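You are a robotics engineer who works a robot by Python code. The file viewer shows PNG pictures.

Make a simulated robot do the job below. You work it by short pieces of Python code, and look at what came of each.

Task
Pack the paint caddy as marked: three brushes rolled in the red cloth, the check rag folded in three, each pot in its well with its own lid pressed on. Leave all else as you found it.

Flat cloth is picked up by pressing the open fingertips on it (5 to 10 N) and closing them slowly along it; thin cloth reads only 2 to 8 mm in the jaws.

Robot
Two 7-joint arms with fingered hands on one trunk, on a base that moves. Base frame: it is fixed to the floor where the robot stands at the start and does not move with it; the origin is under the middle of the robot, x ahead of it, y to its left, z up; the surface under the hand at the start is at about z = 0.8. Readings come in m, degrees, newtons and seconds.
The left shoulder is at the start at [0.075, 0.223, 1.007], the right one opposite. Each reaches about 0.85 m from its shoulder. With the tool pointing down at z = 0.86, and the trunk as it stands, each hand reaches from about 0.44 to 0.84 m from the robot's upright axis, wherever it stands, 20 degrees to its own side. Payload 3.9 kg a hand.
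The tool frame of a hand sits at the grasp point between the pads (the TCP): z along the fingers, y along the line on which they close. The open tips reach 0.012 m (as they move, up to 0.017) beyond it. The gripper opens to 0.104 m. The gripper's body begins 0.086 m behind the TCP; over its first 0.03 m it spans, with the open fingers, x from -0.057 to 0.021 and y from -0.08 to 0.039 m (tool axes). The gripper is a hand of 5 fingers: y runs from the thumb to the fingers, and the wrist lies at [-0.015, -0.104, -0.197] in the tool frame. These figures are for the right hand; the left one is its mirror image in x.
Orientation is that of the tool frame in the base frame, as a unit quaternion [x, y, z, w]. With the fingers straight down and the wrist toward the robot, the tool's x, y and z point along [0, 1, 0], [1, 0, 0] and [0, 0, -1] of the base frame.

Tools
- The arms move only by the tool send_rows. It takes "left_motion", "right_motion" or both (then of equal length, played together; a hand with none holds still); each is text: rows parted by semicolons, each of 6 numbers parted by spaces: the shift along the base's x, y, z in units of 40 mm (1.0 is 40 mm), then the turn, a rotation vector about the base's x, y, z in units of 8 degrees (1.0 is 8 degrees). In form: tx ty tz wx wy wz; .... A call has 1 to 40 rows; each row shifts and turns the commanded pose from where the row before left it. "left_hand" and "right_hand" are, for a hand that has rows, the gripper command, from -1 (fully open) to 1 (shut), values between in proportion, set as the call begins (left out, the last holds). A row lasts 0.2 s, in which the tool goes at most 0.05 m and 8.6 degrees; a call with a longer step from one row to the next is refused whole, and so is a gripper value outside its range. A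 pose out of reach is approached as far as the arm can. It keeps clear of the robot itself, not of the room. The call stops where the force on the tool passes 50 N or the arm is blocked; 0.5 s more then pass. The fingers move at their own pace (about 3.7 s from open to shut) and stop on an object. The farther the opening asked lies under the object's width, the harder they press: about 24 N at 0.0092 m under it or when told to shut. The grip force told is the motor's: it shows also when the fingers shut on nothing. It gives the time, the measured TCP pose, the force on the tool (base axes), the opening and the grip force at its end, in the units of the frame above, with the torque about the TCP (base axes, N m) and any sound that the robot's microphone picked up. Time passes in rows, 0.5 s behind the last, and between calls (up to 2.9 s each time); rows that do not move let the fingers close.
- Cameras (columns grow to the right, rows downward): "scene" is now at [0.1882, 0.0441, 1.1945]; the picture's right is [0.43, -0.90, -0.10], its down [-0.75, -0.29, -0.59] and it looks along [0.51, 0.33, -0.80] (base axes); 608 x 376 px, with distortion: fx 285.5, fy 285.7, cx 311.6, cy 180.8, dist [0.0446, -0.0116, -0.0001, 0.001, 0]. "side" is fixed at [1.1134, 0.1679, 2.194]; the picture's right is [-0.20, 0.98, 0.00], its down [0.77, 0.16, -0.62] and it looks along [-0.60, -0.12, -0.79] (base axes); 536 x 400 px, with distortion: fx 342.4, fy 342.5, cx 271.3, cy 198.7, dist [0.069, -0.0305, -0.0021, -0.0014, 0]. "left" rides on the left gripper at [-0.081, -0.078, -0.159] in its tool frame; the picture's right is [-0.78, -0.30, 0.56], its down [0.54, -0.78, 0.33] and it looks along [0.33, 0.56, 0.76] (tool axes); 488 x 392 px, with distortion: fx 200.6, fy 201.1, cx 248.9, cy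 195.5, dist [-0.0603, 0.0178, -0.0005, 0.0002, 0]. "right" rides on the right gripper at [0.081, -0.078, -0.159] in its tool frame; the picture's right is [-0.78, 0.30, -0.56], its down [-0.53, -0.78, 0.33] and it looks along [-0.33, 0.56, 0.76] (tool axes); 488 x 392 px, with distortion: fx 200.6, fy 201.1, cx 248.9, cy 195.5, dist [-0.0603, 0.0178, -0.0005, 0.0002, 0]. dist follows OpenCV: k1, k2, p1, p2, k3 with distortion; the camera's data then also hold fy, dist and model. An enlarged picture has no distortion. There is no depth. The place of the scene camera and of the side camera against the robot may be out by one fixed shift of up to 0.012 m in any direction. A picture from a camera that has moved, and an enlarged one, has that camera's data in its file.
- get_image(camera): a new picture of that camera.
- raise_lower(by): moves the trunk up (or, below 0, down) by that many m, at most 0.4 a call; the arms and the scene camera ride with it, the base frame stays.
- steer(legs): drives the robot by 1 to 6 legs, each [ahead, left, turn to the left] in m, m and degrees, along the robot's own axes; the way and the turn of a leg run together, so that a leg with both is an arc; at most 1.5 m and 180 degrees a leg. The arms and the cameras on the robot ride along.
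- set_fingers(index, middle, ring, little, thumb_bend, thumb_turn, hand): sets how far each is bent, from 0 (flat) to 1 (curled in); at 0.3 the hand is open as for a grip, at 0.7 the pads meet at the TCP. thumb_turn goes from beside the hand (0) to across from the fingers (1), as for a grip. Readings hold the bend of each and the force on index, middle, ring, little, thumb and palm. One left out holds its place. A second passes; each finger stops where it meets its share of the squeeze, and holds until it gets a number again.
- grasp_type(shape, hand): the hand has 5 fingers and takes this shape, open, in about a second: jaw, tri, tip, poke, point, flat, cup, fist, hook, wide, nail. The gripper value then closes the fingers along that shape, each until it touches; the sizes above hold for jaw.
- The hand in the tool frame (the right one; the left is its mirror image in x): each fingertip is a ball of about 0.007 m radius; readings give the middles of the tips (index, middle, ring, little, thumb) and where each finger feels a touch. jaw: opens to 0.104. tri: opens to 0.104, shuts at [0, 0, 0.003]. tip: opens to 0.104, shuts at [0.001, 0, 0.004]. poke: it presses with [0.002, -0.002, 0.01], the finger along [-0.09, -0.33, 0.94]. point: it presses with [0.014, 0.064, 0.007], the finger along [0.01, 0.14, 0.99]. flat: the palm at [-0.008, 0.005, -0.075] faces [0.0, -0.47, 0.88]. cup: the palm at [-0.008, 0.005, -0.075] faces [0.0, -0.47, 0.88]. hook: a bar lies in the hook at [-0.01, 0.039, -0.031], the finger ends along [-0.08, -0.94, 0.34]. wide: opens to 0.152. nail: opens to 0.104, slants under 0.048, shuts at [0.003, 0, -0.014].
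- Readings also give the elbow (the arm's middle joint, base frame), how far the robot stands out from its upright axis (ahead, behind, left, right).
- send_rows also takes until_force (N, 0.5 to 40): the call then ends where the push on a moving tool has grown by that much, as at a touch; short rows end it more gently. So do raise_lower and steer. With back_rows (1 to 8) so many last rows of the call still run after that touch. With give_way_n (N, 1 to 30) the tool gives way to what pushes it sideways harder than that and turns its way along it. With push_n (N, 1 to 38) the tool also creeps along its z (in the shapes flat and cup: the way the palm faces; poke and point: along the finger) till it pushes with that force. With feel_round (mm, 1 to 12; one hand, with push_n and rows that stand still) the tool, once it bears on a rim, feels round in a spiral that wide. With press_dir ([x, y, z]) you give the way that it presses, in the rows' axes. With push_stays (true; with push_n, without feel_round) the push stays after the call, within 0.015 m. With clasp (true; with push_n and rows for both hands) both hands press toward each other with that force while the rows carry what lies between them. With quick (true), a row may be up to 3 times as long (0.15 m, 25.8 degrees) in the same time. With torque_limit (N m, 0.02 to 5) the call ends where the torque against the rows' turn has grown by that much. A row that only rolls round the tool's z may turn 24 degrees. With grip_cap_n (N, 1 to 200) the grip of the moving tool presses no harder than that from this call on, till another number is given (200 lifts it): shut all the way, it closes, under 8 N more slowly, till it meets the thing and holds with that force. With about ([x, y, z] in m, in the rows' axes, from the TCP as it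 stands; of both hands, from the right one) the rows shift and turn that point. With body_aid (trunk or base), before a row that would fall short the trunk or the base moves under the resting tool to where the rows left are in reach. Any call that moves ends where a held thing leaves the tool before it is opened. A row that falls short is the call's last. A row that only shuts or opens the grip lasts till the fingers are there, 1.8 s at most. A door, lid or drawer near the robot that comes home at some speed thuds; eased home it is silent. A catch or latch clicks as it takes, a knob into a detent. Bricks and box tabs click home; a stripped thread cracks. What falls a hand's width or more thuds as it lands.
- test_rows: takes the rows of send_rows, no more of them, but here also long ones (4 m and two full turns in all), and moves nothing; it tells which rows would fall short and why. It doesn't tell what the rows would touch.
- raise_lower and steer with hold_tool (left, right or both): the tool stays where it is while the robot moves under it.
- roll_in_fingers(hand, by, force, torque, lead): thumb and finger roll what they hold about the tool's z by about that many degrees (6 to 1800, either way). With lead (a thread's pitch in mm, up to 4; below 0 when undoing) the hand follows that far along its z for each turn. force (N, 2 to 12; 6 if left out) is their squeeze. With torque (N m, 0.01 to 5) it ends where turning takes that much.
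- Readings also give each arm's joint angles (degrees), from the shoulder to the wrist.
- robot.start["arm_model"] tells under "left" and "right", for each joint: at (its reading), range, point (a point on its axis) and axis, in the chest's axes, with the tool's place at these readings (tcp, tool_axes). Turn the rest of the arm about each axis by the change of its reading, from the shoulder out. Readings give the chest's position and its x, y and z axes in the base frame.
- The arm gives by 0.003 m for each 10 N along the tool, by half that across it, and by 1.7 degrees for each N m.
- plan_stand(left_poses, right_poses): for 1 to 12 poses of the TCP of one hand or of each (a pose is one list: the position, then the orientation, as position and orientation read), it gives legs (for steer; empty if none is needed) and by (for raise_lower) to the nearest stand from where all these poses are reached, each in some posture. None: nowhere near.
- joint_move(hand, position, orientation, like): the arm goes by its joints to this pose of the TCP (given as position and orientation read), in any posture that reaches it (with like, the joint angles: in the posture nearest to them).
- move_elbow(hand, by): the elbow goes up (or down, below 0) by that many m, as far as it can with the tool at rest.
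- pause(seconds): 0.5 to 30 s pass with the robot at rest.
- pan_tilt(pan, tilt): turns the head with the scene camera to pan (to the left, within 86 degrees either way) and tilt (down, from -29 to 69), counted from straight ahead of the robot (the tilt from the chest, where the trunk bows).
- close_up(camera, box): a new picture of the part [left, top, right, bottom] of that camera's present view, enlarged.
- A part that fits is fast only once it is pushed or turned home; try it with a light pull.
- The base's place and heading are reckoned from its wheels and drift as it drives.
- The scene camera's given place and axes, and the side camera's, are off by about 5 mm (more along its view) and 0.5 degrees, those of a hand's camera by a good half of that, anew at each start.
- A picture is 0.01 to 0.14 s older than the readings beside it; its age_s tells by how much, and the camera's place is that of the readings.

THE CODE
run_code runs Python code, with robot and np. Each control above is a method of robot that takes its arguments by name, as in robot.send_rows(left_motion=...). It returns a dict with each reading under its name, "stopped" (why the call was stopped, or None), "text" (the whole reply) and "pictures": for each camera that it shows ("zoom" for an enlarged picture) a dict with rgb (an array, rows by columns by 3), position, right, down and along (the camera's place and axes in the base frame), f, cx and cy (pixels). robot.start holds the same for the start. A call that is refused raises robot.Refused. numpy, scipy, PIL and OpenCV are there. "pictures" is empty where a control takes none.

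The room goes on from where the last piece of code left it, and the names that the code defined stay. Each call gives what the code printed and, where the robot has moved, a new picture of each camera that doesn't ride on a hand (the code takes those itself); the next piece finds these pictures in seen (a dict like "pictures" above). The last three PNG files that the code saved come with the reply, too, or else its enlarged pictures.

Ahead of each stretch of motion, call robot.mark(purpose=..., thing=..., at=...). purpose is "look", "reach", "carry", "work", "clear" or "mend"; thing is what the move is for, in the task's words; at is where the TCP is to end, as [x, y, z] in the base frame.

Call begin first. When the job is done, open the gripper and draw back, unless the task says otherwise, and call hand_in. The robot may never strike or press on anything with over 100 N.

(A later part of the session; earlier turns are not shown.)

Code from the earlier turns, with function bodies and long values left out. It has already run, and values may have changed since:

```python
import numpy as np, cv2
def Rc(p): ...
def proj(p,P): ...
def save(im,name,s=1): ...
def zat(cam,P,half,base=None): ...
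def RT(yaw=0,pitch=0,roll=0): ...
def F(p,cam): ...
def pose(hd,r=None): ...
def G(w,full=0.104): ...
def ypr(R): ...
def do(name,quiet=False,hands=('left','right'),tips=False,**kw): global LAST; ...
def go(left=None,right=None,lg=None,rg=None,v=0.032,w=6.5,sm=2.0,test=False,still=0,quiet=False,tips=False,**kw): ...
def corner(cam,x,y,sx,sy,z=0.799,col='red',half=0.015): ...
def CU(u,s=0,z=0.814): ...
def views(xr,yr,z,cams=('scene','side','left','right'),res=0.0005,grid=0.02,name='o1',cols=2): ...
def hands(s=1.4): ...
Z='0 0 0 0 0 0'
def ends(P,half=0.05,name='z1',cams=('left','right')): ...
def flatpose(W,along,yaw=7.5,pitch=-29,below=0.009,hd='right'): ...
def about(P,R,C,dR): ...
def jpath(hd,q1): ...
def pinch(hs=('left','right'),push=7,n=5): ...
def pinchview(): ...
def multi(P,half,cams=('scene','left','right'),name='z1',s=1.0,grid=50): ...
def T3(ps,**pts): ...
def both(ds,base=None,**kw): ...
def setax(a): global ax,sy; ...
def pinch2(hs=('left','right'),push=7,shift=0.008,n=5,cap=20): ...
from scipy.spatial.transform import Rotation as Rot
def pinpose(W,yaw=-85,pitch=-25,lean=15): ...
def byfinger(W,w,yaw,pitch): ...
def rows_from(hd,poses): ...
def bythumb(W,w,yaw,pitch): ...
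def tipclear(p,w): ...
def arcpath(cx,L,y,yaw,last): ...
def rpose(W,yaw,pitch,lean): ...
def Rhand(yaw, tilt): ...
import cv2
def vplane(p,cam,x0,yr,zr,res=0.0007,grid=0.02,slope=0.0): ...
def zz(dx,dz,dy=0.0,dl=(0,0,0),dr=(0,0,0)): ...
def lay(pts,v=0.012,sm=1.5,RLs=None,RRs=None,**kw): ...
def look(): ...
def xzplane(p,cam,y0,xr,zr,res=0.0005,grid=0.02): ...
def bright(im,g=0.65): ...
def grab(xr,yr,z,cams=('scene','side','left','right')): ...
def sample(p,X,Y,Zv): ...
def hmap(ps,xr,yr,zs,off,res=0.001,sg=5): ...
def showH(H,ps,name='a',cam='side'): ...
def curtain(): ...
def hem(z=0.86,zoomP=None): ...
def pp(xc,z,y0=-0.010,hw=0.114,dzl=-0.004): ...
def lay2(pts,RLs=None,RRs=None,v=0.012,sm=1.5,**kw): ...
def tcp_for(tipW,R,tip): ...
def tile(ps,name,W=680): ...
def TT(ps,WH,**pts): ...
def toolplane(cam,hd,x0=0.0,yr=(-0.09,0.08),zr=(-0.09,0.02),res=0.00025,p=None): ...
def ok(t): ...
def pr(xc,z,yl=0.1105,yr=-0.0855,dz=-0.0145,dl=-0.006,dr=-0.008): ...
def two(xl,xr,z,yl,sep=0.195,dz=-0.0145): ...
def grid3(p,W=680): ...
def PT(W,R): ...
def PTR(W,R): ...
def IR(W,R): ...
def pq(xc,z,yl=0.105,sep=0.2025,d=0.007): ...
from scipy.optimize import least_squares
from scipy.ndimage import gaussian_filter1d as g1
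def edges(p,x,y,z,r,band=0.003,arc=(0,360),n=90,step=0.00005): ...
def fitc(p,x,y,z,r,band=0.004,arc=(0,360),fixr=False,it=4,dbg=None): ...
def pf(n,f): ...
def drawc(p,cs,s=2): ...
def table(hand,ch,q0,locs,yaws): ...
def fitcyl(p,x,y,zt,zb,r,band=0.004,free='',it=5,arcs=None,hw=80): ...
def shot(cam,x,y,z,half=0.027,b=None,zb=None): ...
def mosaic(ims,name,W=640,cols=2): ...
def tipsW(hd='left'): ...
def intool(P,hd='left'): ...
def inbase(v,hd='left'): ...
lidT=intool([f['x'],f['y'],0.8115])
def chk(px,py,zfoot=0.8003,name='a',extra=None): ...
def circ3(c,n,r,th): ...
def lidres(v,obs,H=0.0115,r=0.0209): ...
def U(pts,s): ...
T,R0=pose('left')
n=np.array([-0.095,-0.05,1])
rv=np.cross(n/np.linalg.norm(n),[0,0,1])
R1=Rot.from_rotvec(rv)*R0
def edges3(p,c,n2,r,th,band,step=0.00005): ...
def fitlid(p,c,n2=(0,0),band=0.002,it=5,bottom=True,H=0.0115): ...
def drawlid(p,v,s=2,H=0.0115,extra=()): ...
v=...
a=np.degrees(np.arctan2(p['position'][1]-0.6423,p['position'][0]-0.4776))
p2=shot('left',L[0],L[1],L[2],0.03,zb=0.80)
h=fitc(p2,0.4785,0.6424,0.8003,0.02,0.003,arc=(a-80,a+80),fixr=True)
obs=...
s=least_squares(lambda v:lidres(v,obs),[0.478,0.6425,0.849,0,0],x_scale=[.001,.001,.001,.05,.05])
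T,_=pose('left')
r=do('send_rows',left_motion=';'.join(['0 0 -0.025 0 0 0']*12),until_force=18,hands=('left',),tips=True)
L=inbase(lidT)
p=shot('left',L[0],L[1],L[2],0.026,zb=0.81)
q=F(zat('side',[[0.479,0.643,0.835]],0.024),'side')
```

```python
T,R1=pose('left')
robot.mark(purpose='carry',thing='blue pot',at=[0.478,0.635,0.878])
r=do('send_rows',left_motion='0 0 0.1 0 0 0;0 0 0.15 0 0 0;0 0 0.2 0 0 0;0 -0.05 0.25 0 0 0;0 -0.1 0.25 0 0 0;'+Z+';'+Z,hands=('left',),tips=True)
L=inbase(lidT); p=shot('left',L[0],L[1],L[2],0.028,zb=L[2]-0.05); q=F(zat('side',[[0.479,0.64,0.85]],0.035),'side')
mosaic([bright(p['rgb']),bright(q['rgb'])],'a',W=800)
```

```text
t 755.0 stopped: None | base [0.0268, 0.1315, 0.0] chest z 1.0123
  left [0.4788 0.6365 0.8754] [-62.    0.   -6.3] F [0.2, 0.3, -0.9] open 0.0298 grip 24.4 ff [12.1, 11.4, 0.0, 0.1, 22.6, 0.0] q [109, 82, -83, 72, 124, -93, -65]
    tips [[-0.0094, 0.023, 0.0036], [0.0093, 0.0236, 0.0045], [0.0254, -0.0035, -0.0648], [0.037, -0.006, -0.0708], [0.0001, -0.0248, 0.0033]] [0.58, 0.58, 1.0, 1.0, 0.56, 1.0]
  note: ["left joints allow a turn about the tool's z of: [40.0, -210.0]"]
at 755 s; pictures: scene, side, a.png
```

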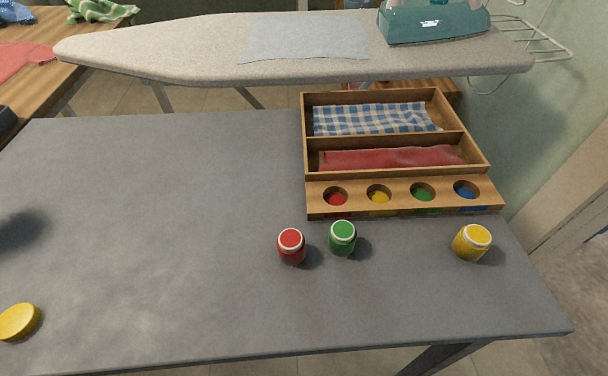

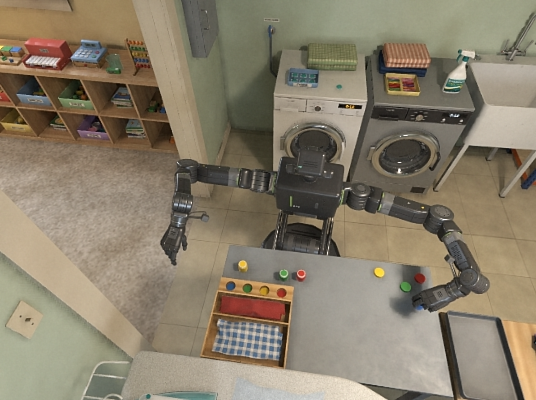

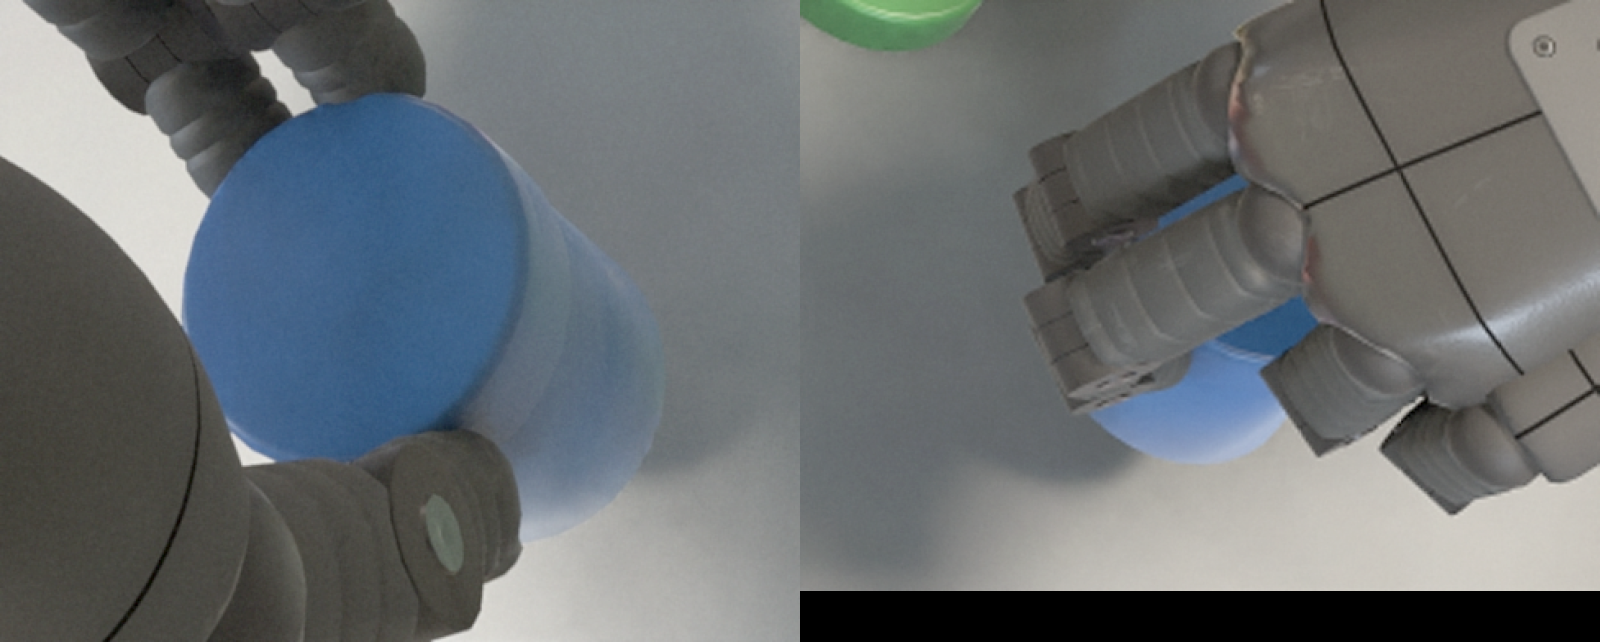

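```python
R1b=Rot.from_euler('z',-4,degrees=True)*R1
W=np.array([0.549,-0.122,0.892])
PL=[(np.array([0.49,0.56,0.915]),R1),(np.array([0.535,0.0,0.915]),R1b),(np.array([0.547,-0.10,0.905]),R1b),(W,R1b)]
t=go(left=PL+[(W+[0,0,-0.042],R1b)],v=0.04,test=True)
if 'every row is in reach' in str(t):
    robot.mark(purpose='carry',thing='blue pot',at=list(W))
    r=go(left=PL,v=[0.035,0.042,0.035,0.018],sm=3,still=1,tips=True)
    L=inbase(lidT); ps={c:F(zat(c,[[L[0],L[1],L[2]],[0.548,-0.122,0.81]],0.032),c) for c in('scene','left','side','right')}; wh=tile(ps,'a',W=800)
```

```text
23 rows: every row is in reach
left fingertips at the last pose, as now bent (base frame): [[0.549, -0.147, 0.847], [0.565, -0.14, 0.845], [0.575, -0.105, 0.912], [0.586, -0.098, 0.917], [0.538, -0.099, 0.847]]
t 760.8 stopped: None | base [0.0268, 0.1315, 0.0] chest z 1.0126
  left [ 0.5483 -0.1221  0.8918] [-65.9  -0.4  -5.9] F [-0.1, 0.2, -0.6] open 0.029 grip 23.7 ff [13.6, 12.1, 0.1, 0.0, 23.0, 0.0] q [114, -11, -89, 59, 102, -56, 6]
    tips [[-0.0085, 0.0239, 0.0038], [0.0084, 0.0227, 0.0035], [0.0254, -0.0035, -0.0648], [0.037, -0.006, -0.0708], [-0.0017, -0.025, 0.0031]] [0.57, 0.58, 1.0, 1.0, 0.56, 1.0]
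  note: ["left joints allow a turn about the tool's z of: [30.0, -40.0]"]
at 761 s; pictures: scene, side, a.png
```

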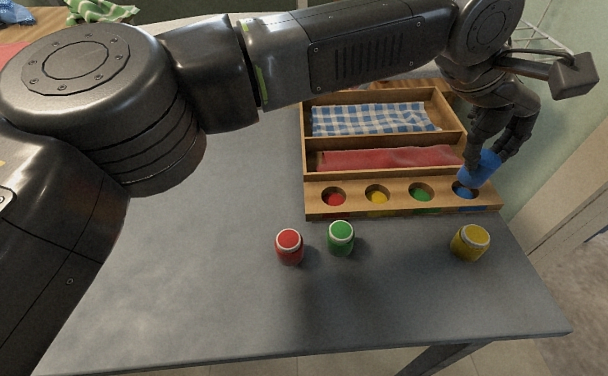

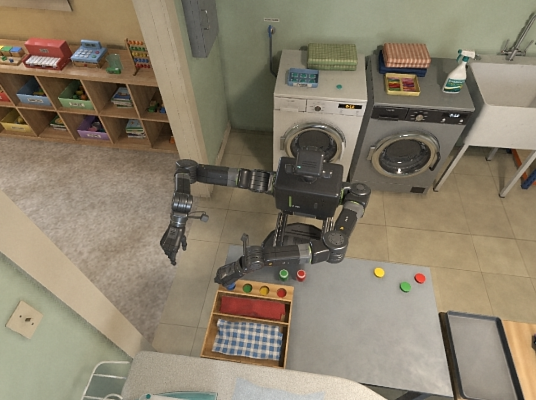

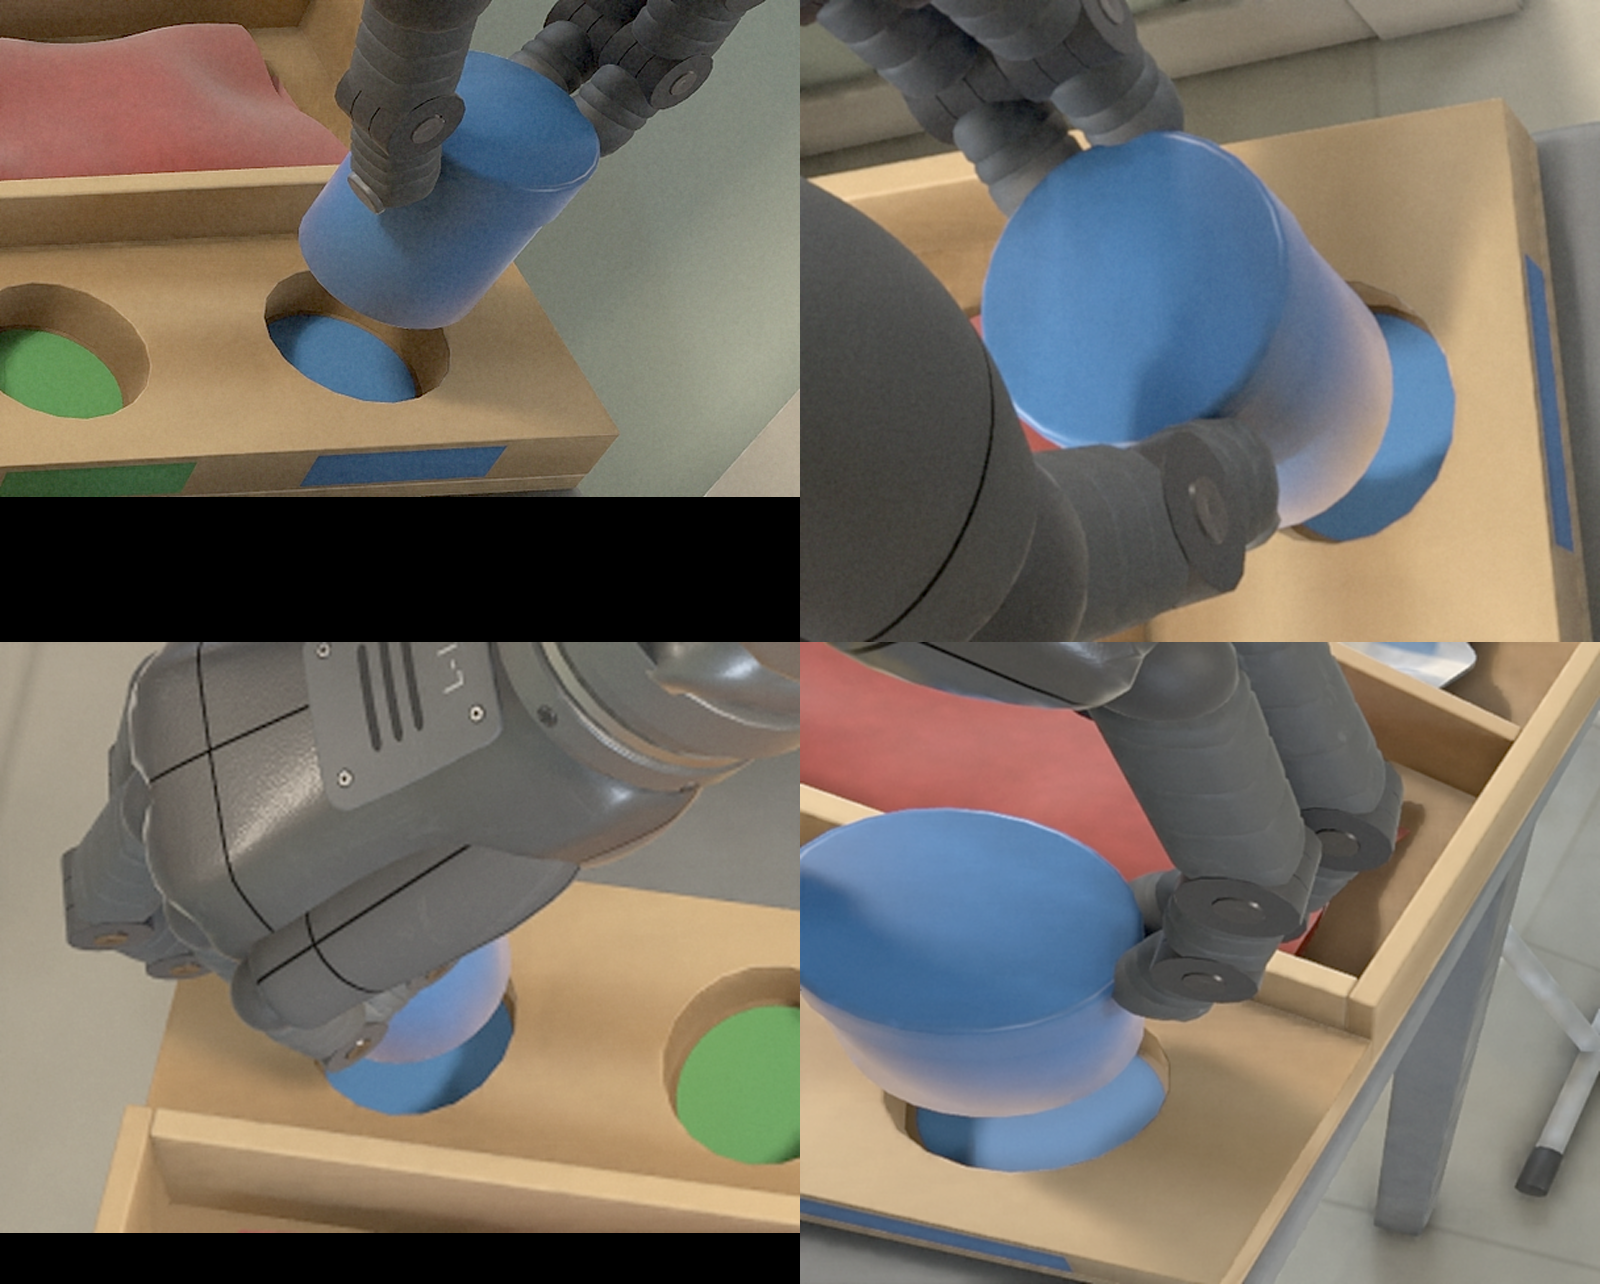

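```python
COFF={'scene':(0,0),'side':(0.0033,-0.0035),'left':(0.001,0),'right':(0.002,-0.001)}
def ang(p,x,y): return np.degrees(np.arctan2(p['position'][1]-y,p['position'][0]-x))
def relsolve(meas):
    """meas: list of (p, xy measured on plane z0, z0, reference xy) -> common offset and z"""
    A=[];b=[]
    for p,xy,z0,ref in meas:
        o=np.array(p['position']); k=(xy-o[:2])/(z0-o[2])
        for i in(0,1):
            row=[0,0,-k[i]]; row[i]=1; A.append(row); b.append(xy[i]-k[i]*z0-ref[i])
    A=np.array(A);b=np.array(b); x=np.linalg.lstsq(A,b,rcond=None)[0]; return x,(A@x-b).round(4)
def overwell(wx,wy,zf,zt,cams=('scene','left','side','right'),ps=None,name='a',arcs={}):
    T=inbase(lidT); ps=ps or {c:F(zat(c,[[T[0],T[1],T[2]],[wx,wy,0.81]],0.032),c) for c in cams}; mf=[];mt=[];ims=[]
    for c,p in ps.items():
        x,y=wx+COFF[c][0],wy+COFF[c][1]; a=ang(p,x,y); lo,hi=arcs.get(c,(-75,75))
        w=fitc(p,x,y,0.819,0.0209,0.003,arc=(a+lo,a+hi),fixr=True)
        f=fitc(p,w['x']+T[0]-wx,w['y']+T[1]-wy,zf,0.02,0.004,arc=(a+lo,a+hi),fixr=True)
        t=fitc(p,w['x']+T[0]-wx,w['y']+T[1]-wy,zt,0.0209,0.004,arc=(a+180-85,a+180+85),fixr=True) if c!='side' else None
        print(c,'well %.4f %.4f (%.2f)'%(w['x'],w['y'],w['inl']),'foot %+.4f %+.4f (%.2f)'%(f['x']-w['x'],f['y']-w['y'],f['inl']),'' if t is None else 'top %+.4f %+.4f (%.2f)'%(t['x']-w['x'],t['y']-w['y'],t['inl']))
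        ref=np.array([w['x'],w['y']]); cs=[(w['x'],w['y'],0.819,0.0209),(f['x'],f['y'],zf,0.02)]
        if f['inl']>0.45 and w['inl']>0.45: mf.append((p,np.array([f['x'],f['y']]),zf,ref))
        if t is not None:
            cs.append((t['x'],t['y'],zt,0.0209))
            if t['inl']>0.35 and w['inl']>0.45: mt.append((p,np.array([t['x'],t['y']]),zt,ref))
        ims.append(drawc(p,cs,1.5))
    mosaic(ims,name,W=760); out=[]
    for nm,m in(('foot',mf),('top',mt)):
        if len(m)>1: x,res=relsolve(m); print(nm,x.round(4),res); out.append(x)
        else: out.append(None)
    return out
foot,top=overwell(0.5471,-0.1221,0.8455,0.892,ps=ps)
```

```text
scene well 0.5472 -0.1220 (1.00) foot -0.0006 +0.0022 (0.86) top -0.0007 +0.0003 (0.63)
left well 0.5491 -0.1213 (1.00) foot +0.0003 +0.0022 (0.88) top -0.0009 -0.0005 (0.68)
side well 0.5503 -0.1252 (0.99) foot +0.0012 +0.0022 (0.83) 
right well 0.5487 -0.1221 (0.98) foot +0.0002 +0.0012 (1.00) top -0.0006 -0.0010 (0.73)
foot [6.000e-04 1.700e-03 8.443e-01] [ 0.0002  0.0004 -0.0001 -0.0002 -0.0001 -0.0002  0.      0.0001]
top [-2.000e-04 -6.000e-04  8.912e-01] [-0.0004 -0.0002  0.0003  0.0001  0.0001  0.0001]
at 761 s; pictures: a.png
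```

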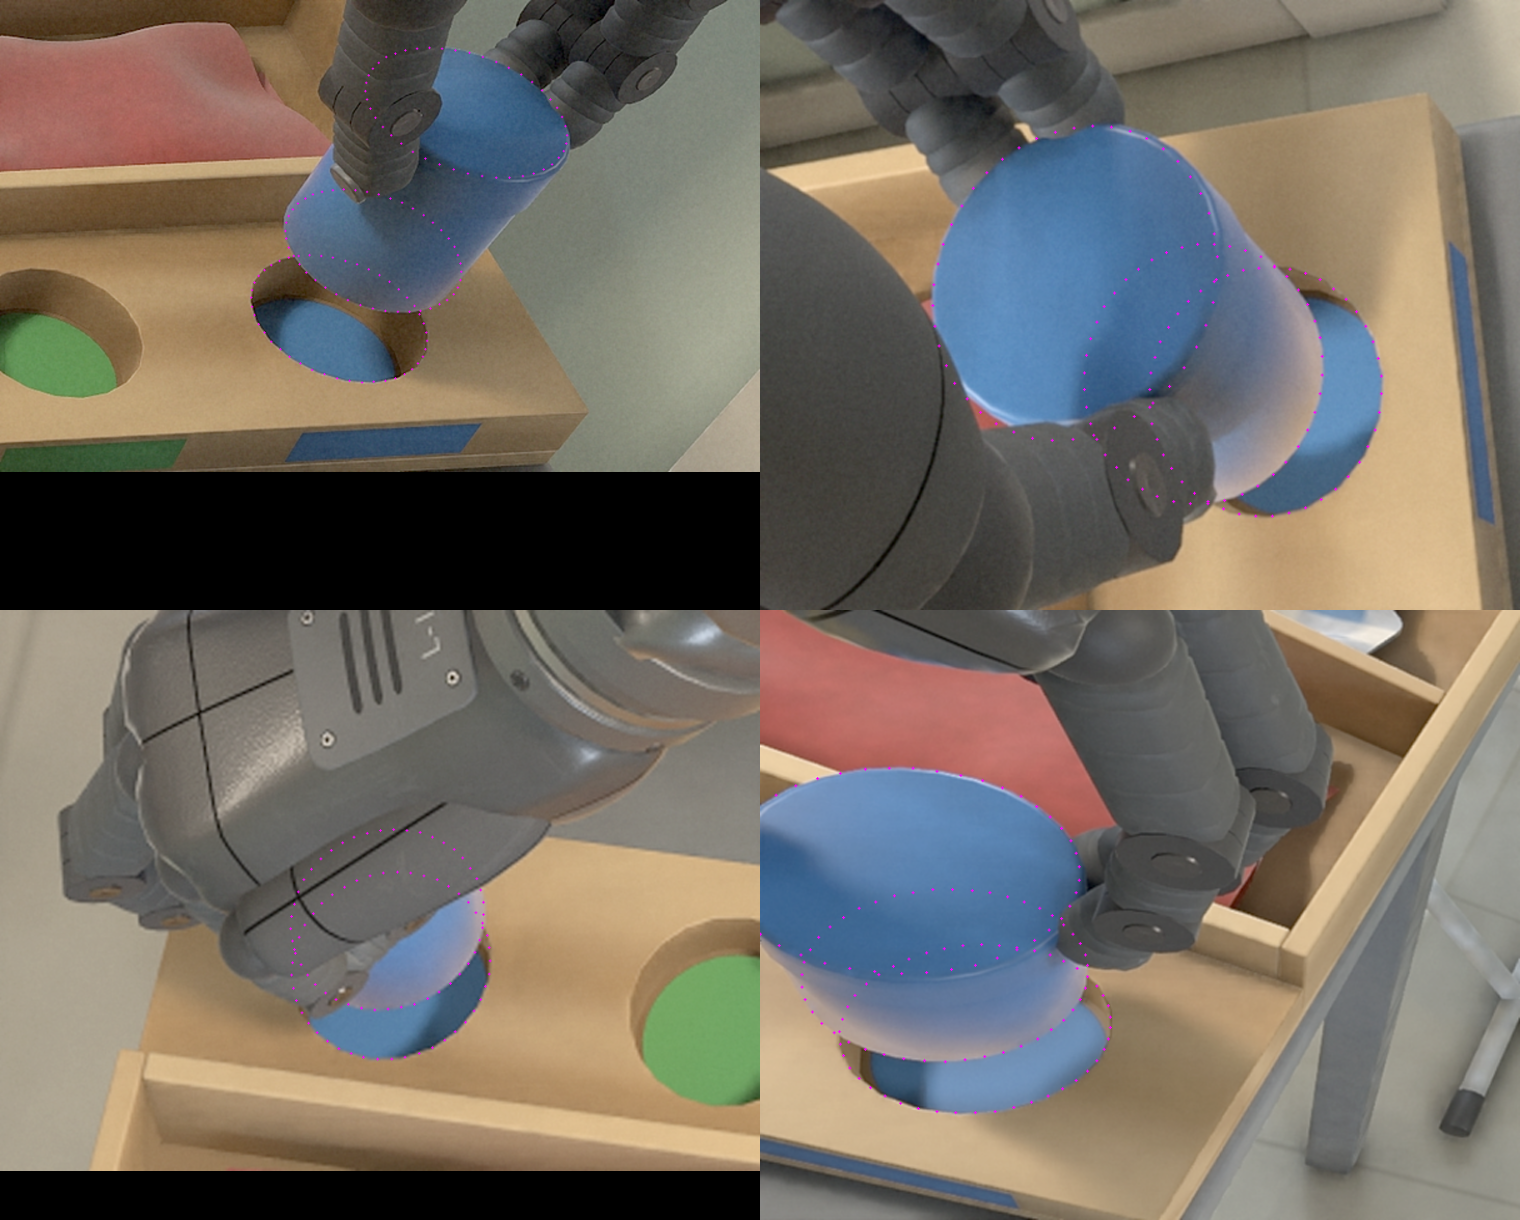

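```python
def straighten(foot,top,dz):
    T,R=pose('left'); n=np.array(top)-np.array(foot); n/=np.linalg.norm(n); dR=Rot.from_rotvec(np.cross(n,[0,0,1]))
    return T+np.r_[-top[:2],dz],dR*R
P,R2=straighten(foot,top,-0.021); print(P,ypr(R2))
robot.mark(purpose='carry',thing='blue pot',at=[P[0],P[1],0.853])
r=go(left=[(P,R2)],v=0.006,w=1.5,sm=1.5,still=1)
foot,top=overwell(0.5471,-0.1221,0.8233,0.8702)
```

```text
[ 0.54849297 -0.12151524  0.8708    ] [-65.9  -2.5  -8. ]
t 762.4 stopped: None | base [0.0268, 0.1315, 0.0] chest z 1.0126
  left [ 0.5479 -0.1213  0.8708] [-65.8  -2.6  -7.7] F [-0.2, -0.2, -0.4] open 0.0297 grip 24.0 ff [14.0, 11.7, 0.0, 0.0, 23.6, 0.0] q [111, -9, -90, 62, 100, -52, 7]
  note: ["left joints allow a turn about the tool's z of: [40.0, -50.0]"]
scene well 0.5471 -0.1220 (1.00) foot -0.0006 +0.0005 (1.00) top +0.0001 -0.0007 (0.72)
left well 0.5509 -0.1221 (0.92) foot -0.0023 +0.0013 (0.90) top -0.0021 +0.0000 (0.70)
side well 0.5504 -0.1253 (0.80) foot +0.0027 +0.0011 (0.69) 
right well 0.5486 -0.1221 (0.91) foot -0.0008 +0.0007 (1.00) top +0.0019 +0.0003 (0.33)
foot [3.000e-04 6.000e-04 8.215e-01] [-0.0007  0.0013  0.0019 -0.0003 -0.0017 -0.0002  0.0005 -0.0008]
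top [-0.0035  0.0015  0.8734] [-0.0004 -0.0004  0.0004  0.0004]
at 762 s; pictures: scene, side, a.png
```

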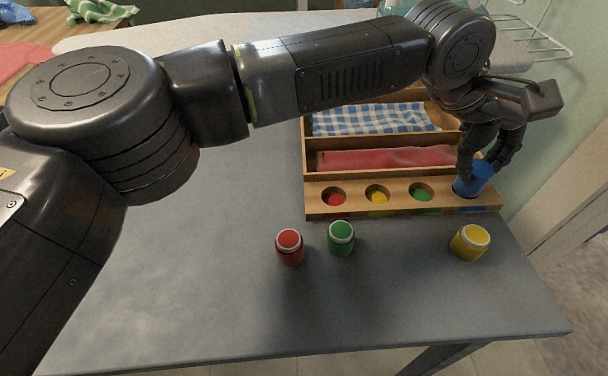

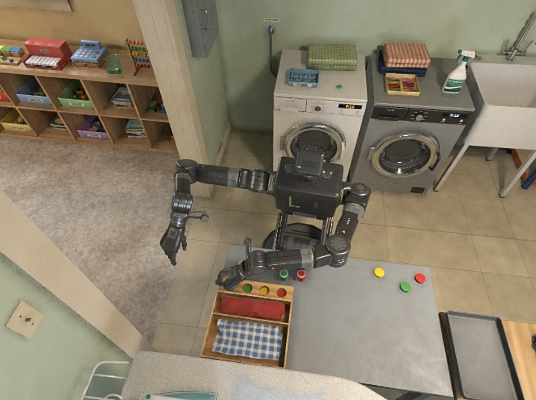

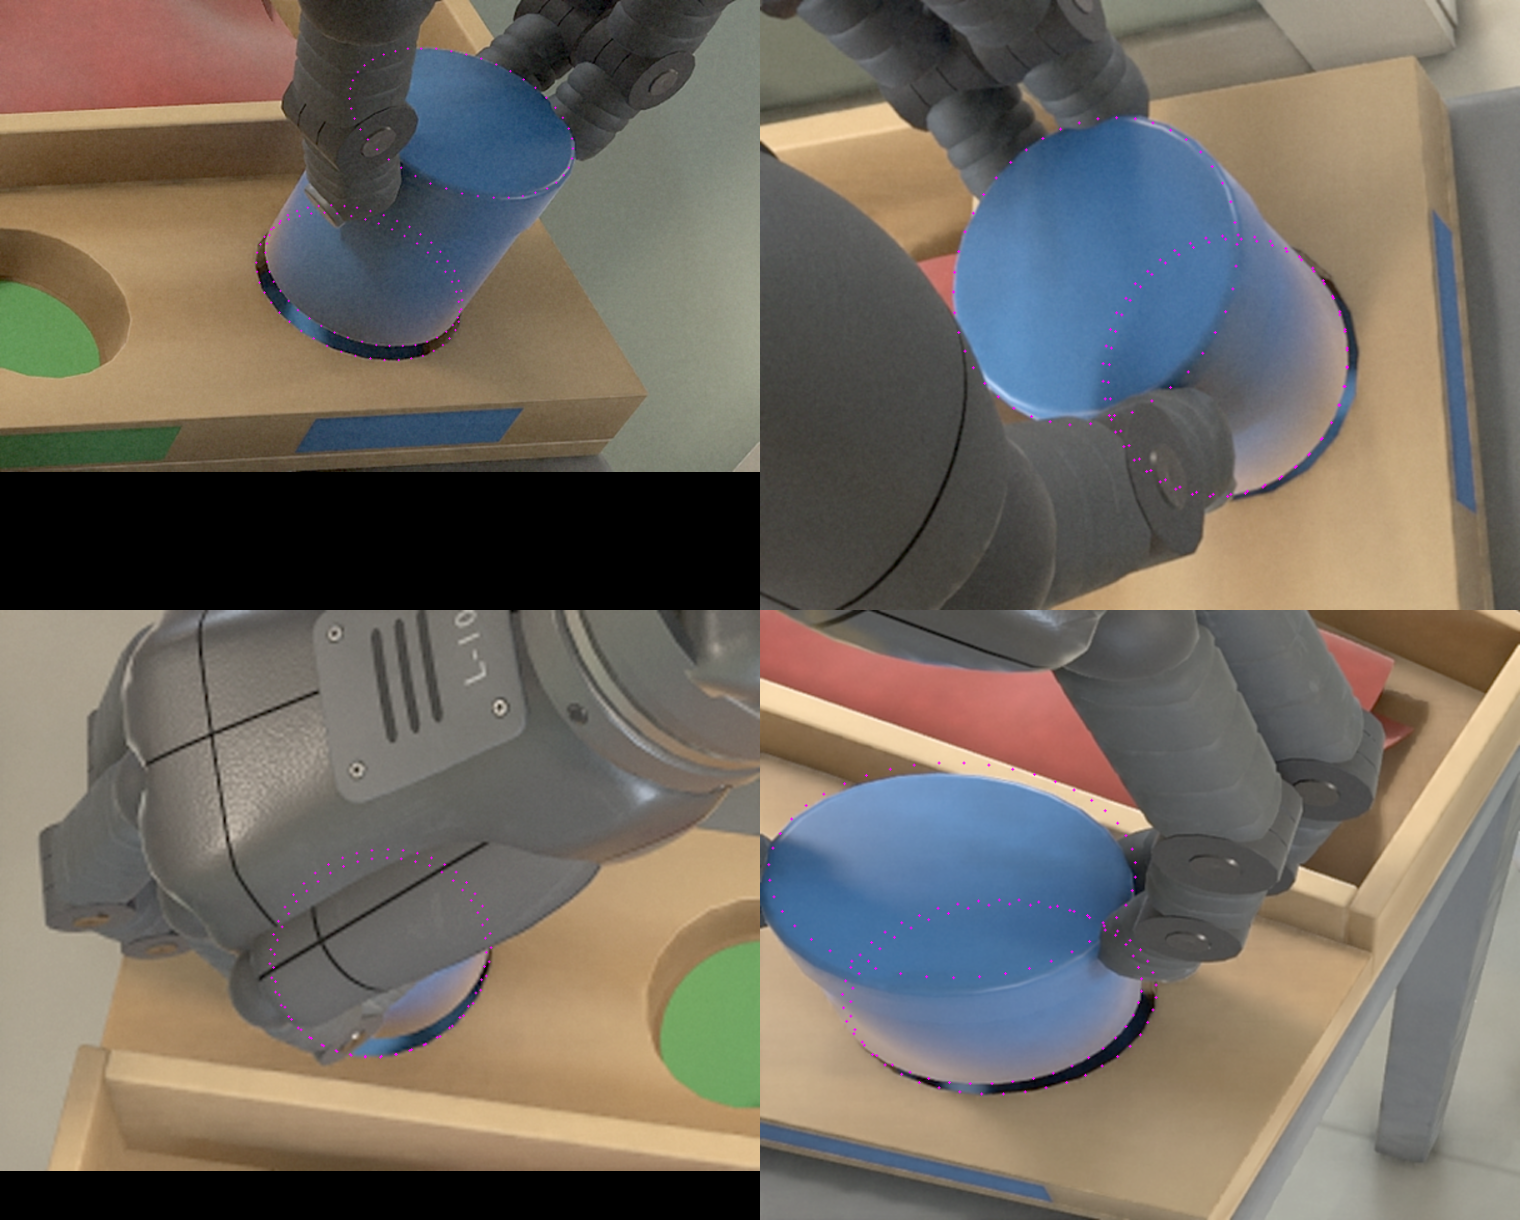

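```python
T,R=pose('left'); xy=T[:2]+[0.0007,-0.0006]
r=go(left=[(np.r_[xy,0.8685],R),(np.r_[xy,0.8505],R)],v=[0.0015,0.002],sm=1.0,until_force=2.5,tips=True)
L=inbase(lidT); ps={c:F(zat(c,[[L[0],L[1],L[2]],[0.548,-0.122,0.81]],0.032),c) for c in('scene','right')}; wh=tile(ps,'a',W=800)
```

```text
t 765.7 stopped: stopped in row 12 (left hand): the force on the tool changed by as much as was asked; the commanded pose now lies on the row's line, as far along as the tool got | base [0.0268, 0.1315, 0.0] chest z 1.0127
  left [ 0.5485 -0.1222  0.8521] [-65.9  -2.6  -7.7] F [-0.4, 0.1, 1.1] open 0.03 grip 23.7 ff [14.1, 11.5, 0.1, 0.1, 24.2, 0.1] q [110, -9, -92, 62, 100, -50, 7]
    tips [[-0.0085, 0.0229, 0.0043], [0.0093, 0.0227, 0.0038], [0.0254, -0.0035, -0.0648], [0.037, -0.006, -0.0708], [-0.0017, -0.025, 0.0031]] [0.57, 0.58, 1.0, 1.0, 0.55, 1.0]
  note: ["left joints allow a turn about the tool's z of: [40.0, -50.0]", "stopped in row 12 (left hand): the force on the tool changed by as much as was asked; the commanded pose now lies on the row's line, as far along as the tool got"]
at 766 s; pictures: scene, side, a.png
```

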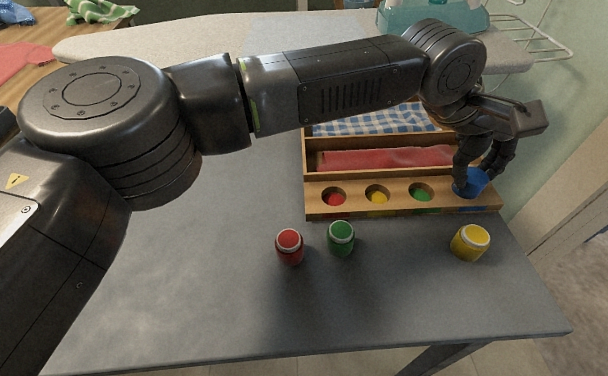

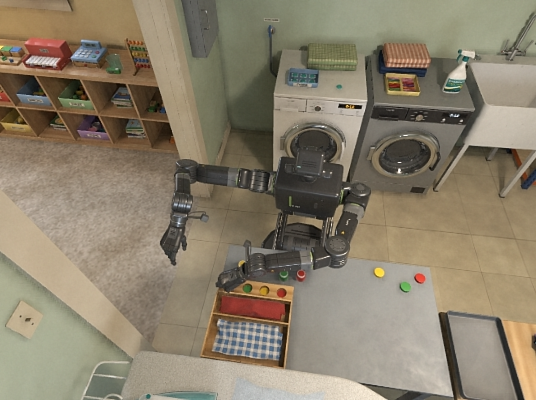

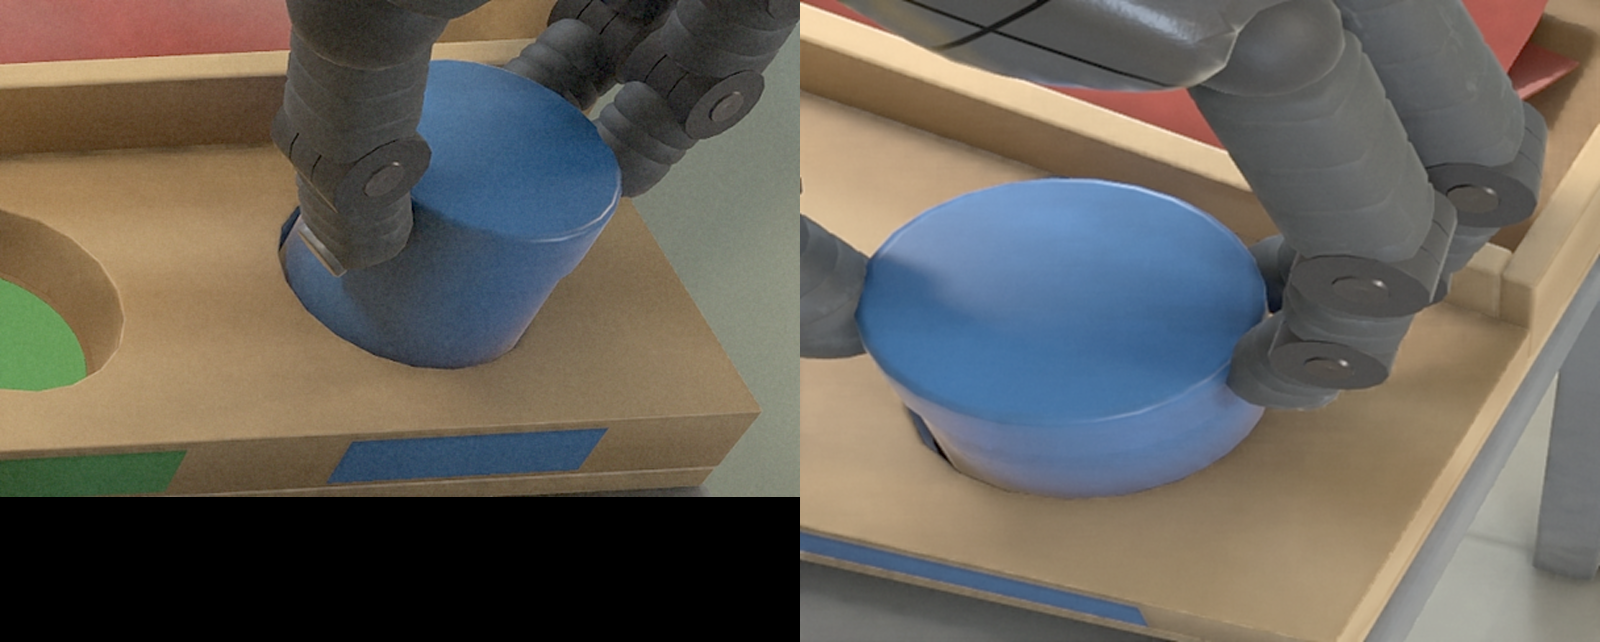

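```python
def release(thing):
    T,R=pose('left'); robot.mark(purpose='clear',thing=thing,at=list(T+[0,0,0.04]))
    return do('send_rows',left_motion=';'.join([Z]*4),left_hand=G(0.056),hands=('left',),tips=True)
def tolid(xy,yaw,name,via):
    T,R=pose('left'); Rg=RT(yaw); P=np.r_[xy,0.8125]
    PL=[(T+[0,0,0.03],R),(T+[-0.005,0.04,0.05],None)]+via+[(np.r_[xy[0]+0.002,xy[1]-0.015,0.862],Rg),(np.r_[xy,0.842],Rg),(np.r_[xy,0.824],Rg)]
    vs=[0.018,0.03]+[0.044]*len(via)+[0.035,0.018,0.012]
    t=go(left=PL+[(P,Rg)],v=vs+[0.01],test=True)
    if 'every row is in reach' not in str(t): return
    robot.mark(purpose='reach',thing=name,at=list(P))
    r=go(left=PL,v=vs,sm=2.5)
    p=shot('left',xy[0],xy[1],0.812,0.04); f=fitcyl(p,xy[0],xy[1],0.8115,0.8,0.0209,0.004); pf(name,f)
    save(drawc(p,[(f['x'],f['y'],0.8115,0.0209),(f['x'],f['y'],0.8,0.0209)],1.6),'a'); return f
r=release('blue pot')
print(r['left_opening'])
if r['left_opening']>0.05:
    f=tolid(np.array([0.3975,0.6005]),-70,'green lid',[(np.array([0.43,0.48,0.90]),RT(-70))])
```

```text
t 767.7 stopped: None | base [0.0268, 0.1315, 0.0] chest z 1.0127
  left [ 0.5485 -0.1222  0.8518] [-65.9  -2.6  -7.7] F [-0.1, -0.2, -0.1] open 0.0559 grip 0.1 ff [0.1, 0.0, 0.0, 0.0, 0.1, 0.0] q [110, -9, -92, 62, 100, -50, 7]
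    tips [[-0.0097, 0.0344, 0.0033], [0.0086, 0.0356, 0.0035], [0.0244, -0.0071, -0.0565], [0.0353, -0.0079, -0.0617], [-0.0002, -0.0374, 0.0037]] [0.48, 0.49, 0.95, 0.96, 0.48, 1.0]
  note: ["left joints allow a turn about the tool's z of: [40.0, -50.0]"]
0.0559
26 rows: every row is in reach
left fingertips at the last pose, as now bent (base frame): [[0.401, 0.564, 0.809], [0.418, 0.57, 0.809], [0.419, 0.615, 0.869], [0.429, 0.62, 0.875], [0.385, 0.635, 0.81]]
t 773.8 stopped: None | base [0.0268, 0.1315, 0.0] chest z 1.0122
  left [0.3971 0.6015 0.8248] [-70.   -0.1  -0.4] F [-0.2, 0.4, 0.0] open 0.0559 grip 0.0 ff [0.0, 0.0, 0.1, 0.0, 0.1, 0.0] q [107, 99, -90, 98, 125, -82, -72]
  note: ["left joints allow a turn about the tool's z of: [120.0, -150.0]"]
green lid 0.3976 0.5997 z 0.8115 dia 0.0418 inl 0.86
at 774 s; pictures: scene, side, a.png
```

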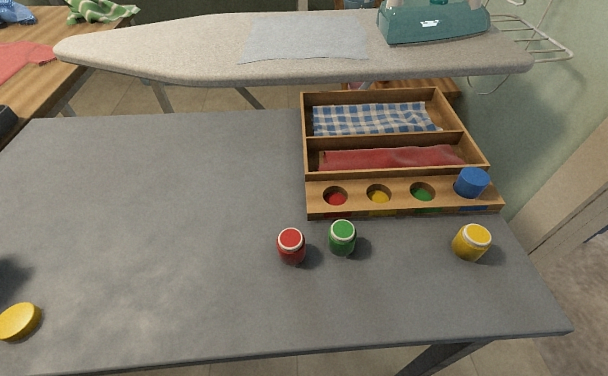

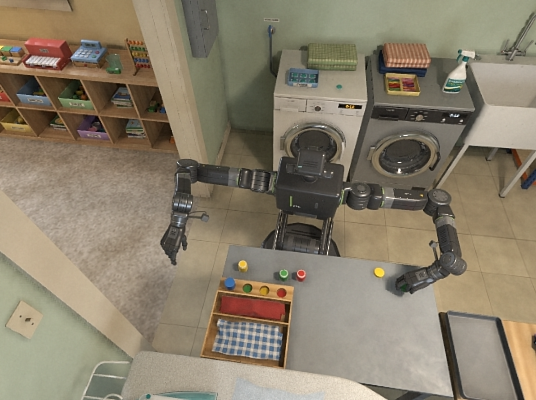

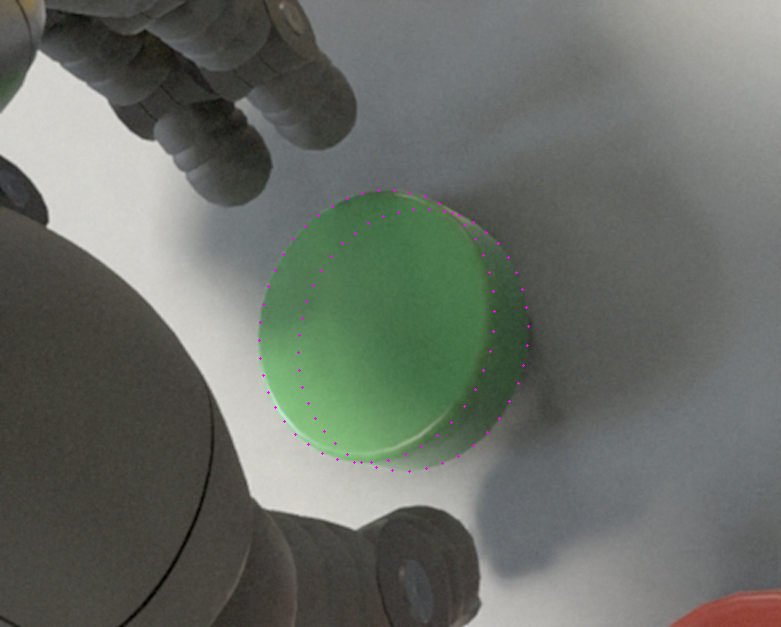

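```python
def takelid(f):
    global lidT
    T,R=pose('left'); P=np.array([f['x'],f['y'],0.8118])
    r=go(left=[(P,RT(ypr(R)[0]))],v=0.004,sm=1.5,until_force=2.0)
    r=do('send_rows',left_motion=';'.join([Z]*4),left_hand=1,hands=('left',),tips=True)
    p=shot('left',f['x'],f['y'],0.812,0.032); g=fitcyl(p,f['x'],f['y'],0.8115,0.8,0.0209,0.003); pf('lid held',g)
    lidT=intool([g['x'],g['y'],0.8115]); print('lidT',lidT.round(4))
    save(drawc(p,[(g['x'],g['y'],0.8115,0.0209),(g['x'],g['y'],0.8,0.0209)],1.6),'b')
    return r['left_grasp_force']>15 and r['left_opening']>0.026 and g['inl']>0.55
def topot(xy,yaw,name):
    T,R=pose('left'); Rp=RT(yaw); tgt=np.r_[xy,0.884]-np.r_[Rp.apply(lidT)[:2],0]
    PL=[(T+[0,-0.003,0.03],R),(T+[0.012,-0.06,0.075],R),(tgt+[0,0.05,0.008],Rp),(tgt,Rp)]; vs=[0.02,0.035,0.044,0.022]
    t=go(left=PL+[(tgt+[0,0,-0.045],Rp)],v=vs+[0.02],test=True)
    if 'every row is in reach' not in str(t): return False
    robot.mark(purpose='carry',thing=name,at=list(tgt))
    go(left=PL,v=vs,sm=2.5,still=1,tips=True); return True
ok=takelid(f)
if ok and topot(np.array([0.457,0.0905]),-58,'green lid'):
    L=inbase(lidT); ps={c:F(zat(c,[[L[0],L[1],L[2]],[0.456,0.09,0.81]],0.03),c) for c in('scene','left','side','right')}; wh=tile(ps,'a',W=760)
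```

```text
t 775.7 stopped: stopped in row 5 (left hand): the force on the tool changed by as much as was asked; the commanded pose now lies on the row's line, as far along as the tool got | base [0.0268, 0.1315, 0.0] chest z 1.0122
  left [0.3972 0.5991 0.8118] [-70.1  -0.2  -0. ] F [-0.5, 0.2, 1.6] open 0.0559 grip 0.0 ff [0.2, 1.0, 0.0, 0.0, 0.0, 0.0] q [106, 99, -91, 99, 125, -80, -73]
  note: ["left joints allow a turn about the tool's z of: [120.0, -160.0]", "stopped in row 5 (left hand): the force on the tool changed by as much as was asked; the commanded pose now lies on the row's line, as far along as the tool got"]
t 777.9 stopped: None | base [0.0268, 0.1315, 0.0] chest z 1.0122
  left [0.3974 0.5993 0.8119] [-70.   -0.2  -0. ] F [0.1, 0.5, 1.8] open 0.0302 grip 23.7 ff [13.8, 11.4, 0.0, 0.1, 23.7, 0.0] q [106, 99, -91, 99, 125, -80, -73]
    tips [[-0.0085, 0.0232, 0.0034], [0.0087, 0.0235, 0.0041], [0.0249, -0.0068, -0.063], [0.0358, -0.0072, -0.0685], [0.0005, -0.0263, 0.003]] [0.58, 0.58, 1.0, 1.0, 0.55, 1.0]
  note: ["left joints allow a turn about the tool's z of: [120.0, -160.0]"]
lid held 0.3979 0.6004 z 0.8115 dia 0.0418 inl 0.66
lidT [ 0.0008 -0.0008  0.0004]
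20 rows: every row is in reach
left fingertips at the last pose, as now bent (base frame): [[0.462, 0.065, 0.835], [0.477, 0.075, 0.835], [0.475, 0.108, 0.902], [0.484, 0.114, 0.907], [0.444, 0.112, 0.836]]
t 782.2 stopped: None | base [0.0268, 0.1315, 0.0] chest z 1.0127
  left [0.4565 0.0883 0.8834] [-58.3   0.6   0. ] F [-0.1, 0.3, 0.3] open 0.0298 grip 23.8 ff [13.0, 11.2, 0.0, 0.1, 23.7, 0.0] q [116, 27, -88, 118, 82, -61, 38]
    tips [[-0.0085, 0.0232, 0.0034], [0.0088, 0.0217, 0.0039], [0.025, -0.0039, -0.0656], [0.0367, -0.006, -0.0695], [-0.0012, -0.0259, 0.0027]] [0.58, 0.59, 1.0, 1.0, 0.55, 1.0]
  note: ["left joints allow a turn about the tool's z of: [190.0, -150.0]"]
Traceback (most recent call last):
  File "code306", line 19, in <module>
    L=inbase(lidT); ps={c:F(zat(c,[[L[0],L[1],L[2]],[0.456,0.09,0.81]],0.03),c) for c in('scene','left','side','right')}; wh=tile(ps,'a',W=760)
                            ~~~^^^^^^^^^^^^^^^^^^^^^^^^^^^^^^^^^^^^^^^^^^^^^
  File "code5", line 9, in zat
    l,t=np.clip(uv.min(0),0,[W-20,H-20]); r,b_=np.clip(uv.max(0),[l+16,t+16],[W,H])
                ~~~~~~^^^
ValueError: zero-size array to reduction operation minimum which has no identity
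at 782 s; pictures: scene, side, b.png
```

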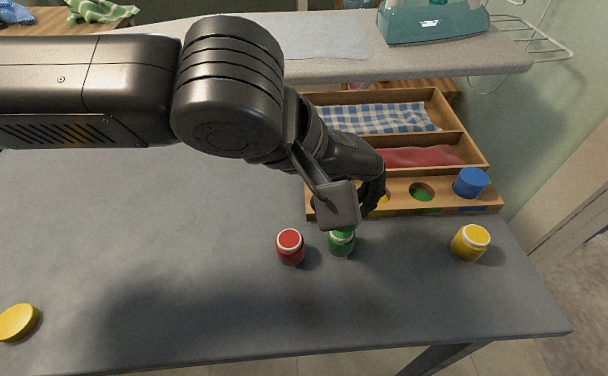

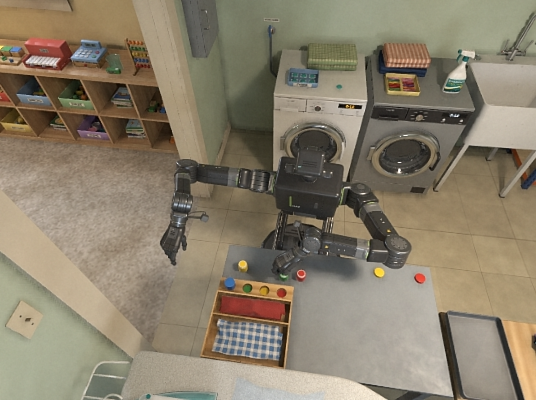

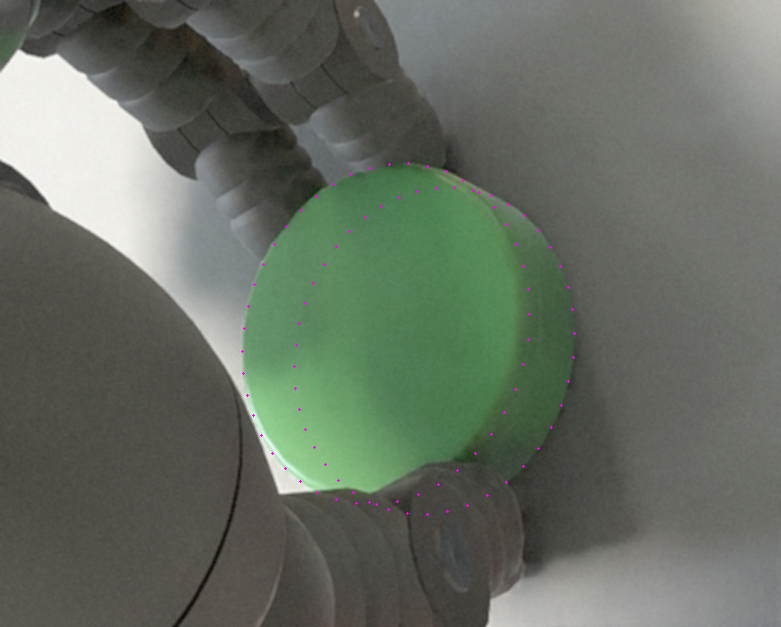

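```python
def overpot(px,py,extra=('scene','side')):
    L=inbase(lidT); p=shot('left',L[0],L[1],L[2],0.027,zb=0.80); p1=shot('left',L[0],L[1],L[2]-0.005,0.022)
    f=fitcyl(p1,L[0],L[1],L[2],L[2]-0.0115,0.0209,0.002); pf('lid level',f); print('pred',L.round(4))
    pf('lid zfree',fitcyl(p1,f['x'],f['y'],L[2],L[2]-0.0115,0.0209,0.001,'z'))
    v=fitlid(p1,[f['x'],f['y'],L[2]],band=0.0012)
    a=ang(p,px,py); g=fitc(p,px,py,0.8415,0.0146,0.003,arc=(a-70,a+70),fixr=True); pf('paint',g)
    h=fitc(p,g['x'],g['y'],0.8003,0.02,0.002,arc=(a-80,a+80),fixr=True); pf('foot',h)
    ims=[drawlid(p,v,1.8,extra=[(g['x'],g['y'],0.8415,0.0146),(h['x'],h['y'],0.8003,0.02)])]
    for c in extra: ims.append(bright(zat(c,[[px,py,L[2]],[px,py,0.80]],0.03)['rgb']))
    mosaic(ims,'a',W=760); return f,v,g,h
f,v,g,h=overpot(0.457,0.0905)
```

```text
lid level 0.4561 0.0893 z 0.8830 dia 0.0418 inl 0.88
pred [0.4568 0.0895 0.883 ]
lid zfree 0.4562 0.0893 z 0.8830 dia 0.0418 inl 0.90
lid [0.4562 0.0893 0.8829] tilt [-0.3 -0.3] inl 0.83
paint 0.4579 0.0894 z 0.8415 dia 0.0292 inl 1.00
foot 0.4572 0.0896 z 0.8003 dia 0.0400 inl 1.00
at 782 s; pictures: a.png
```

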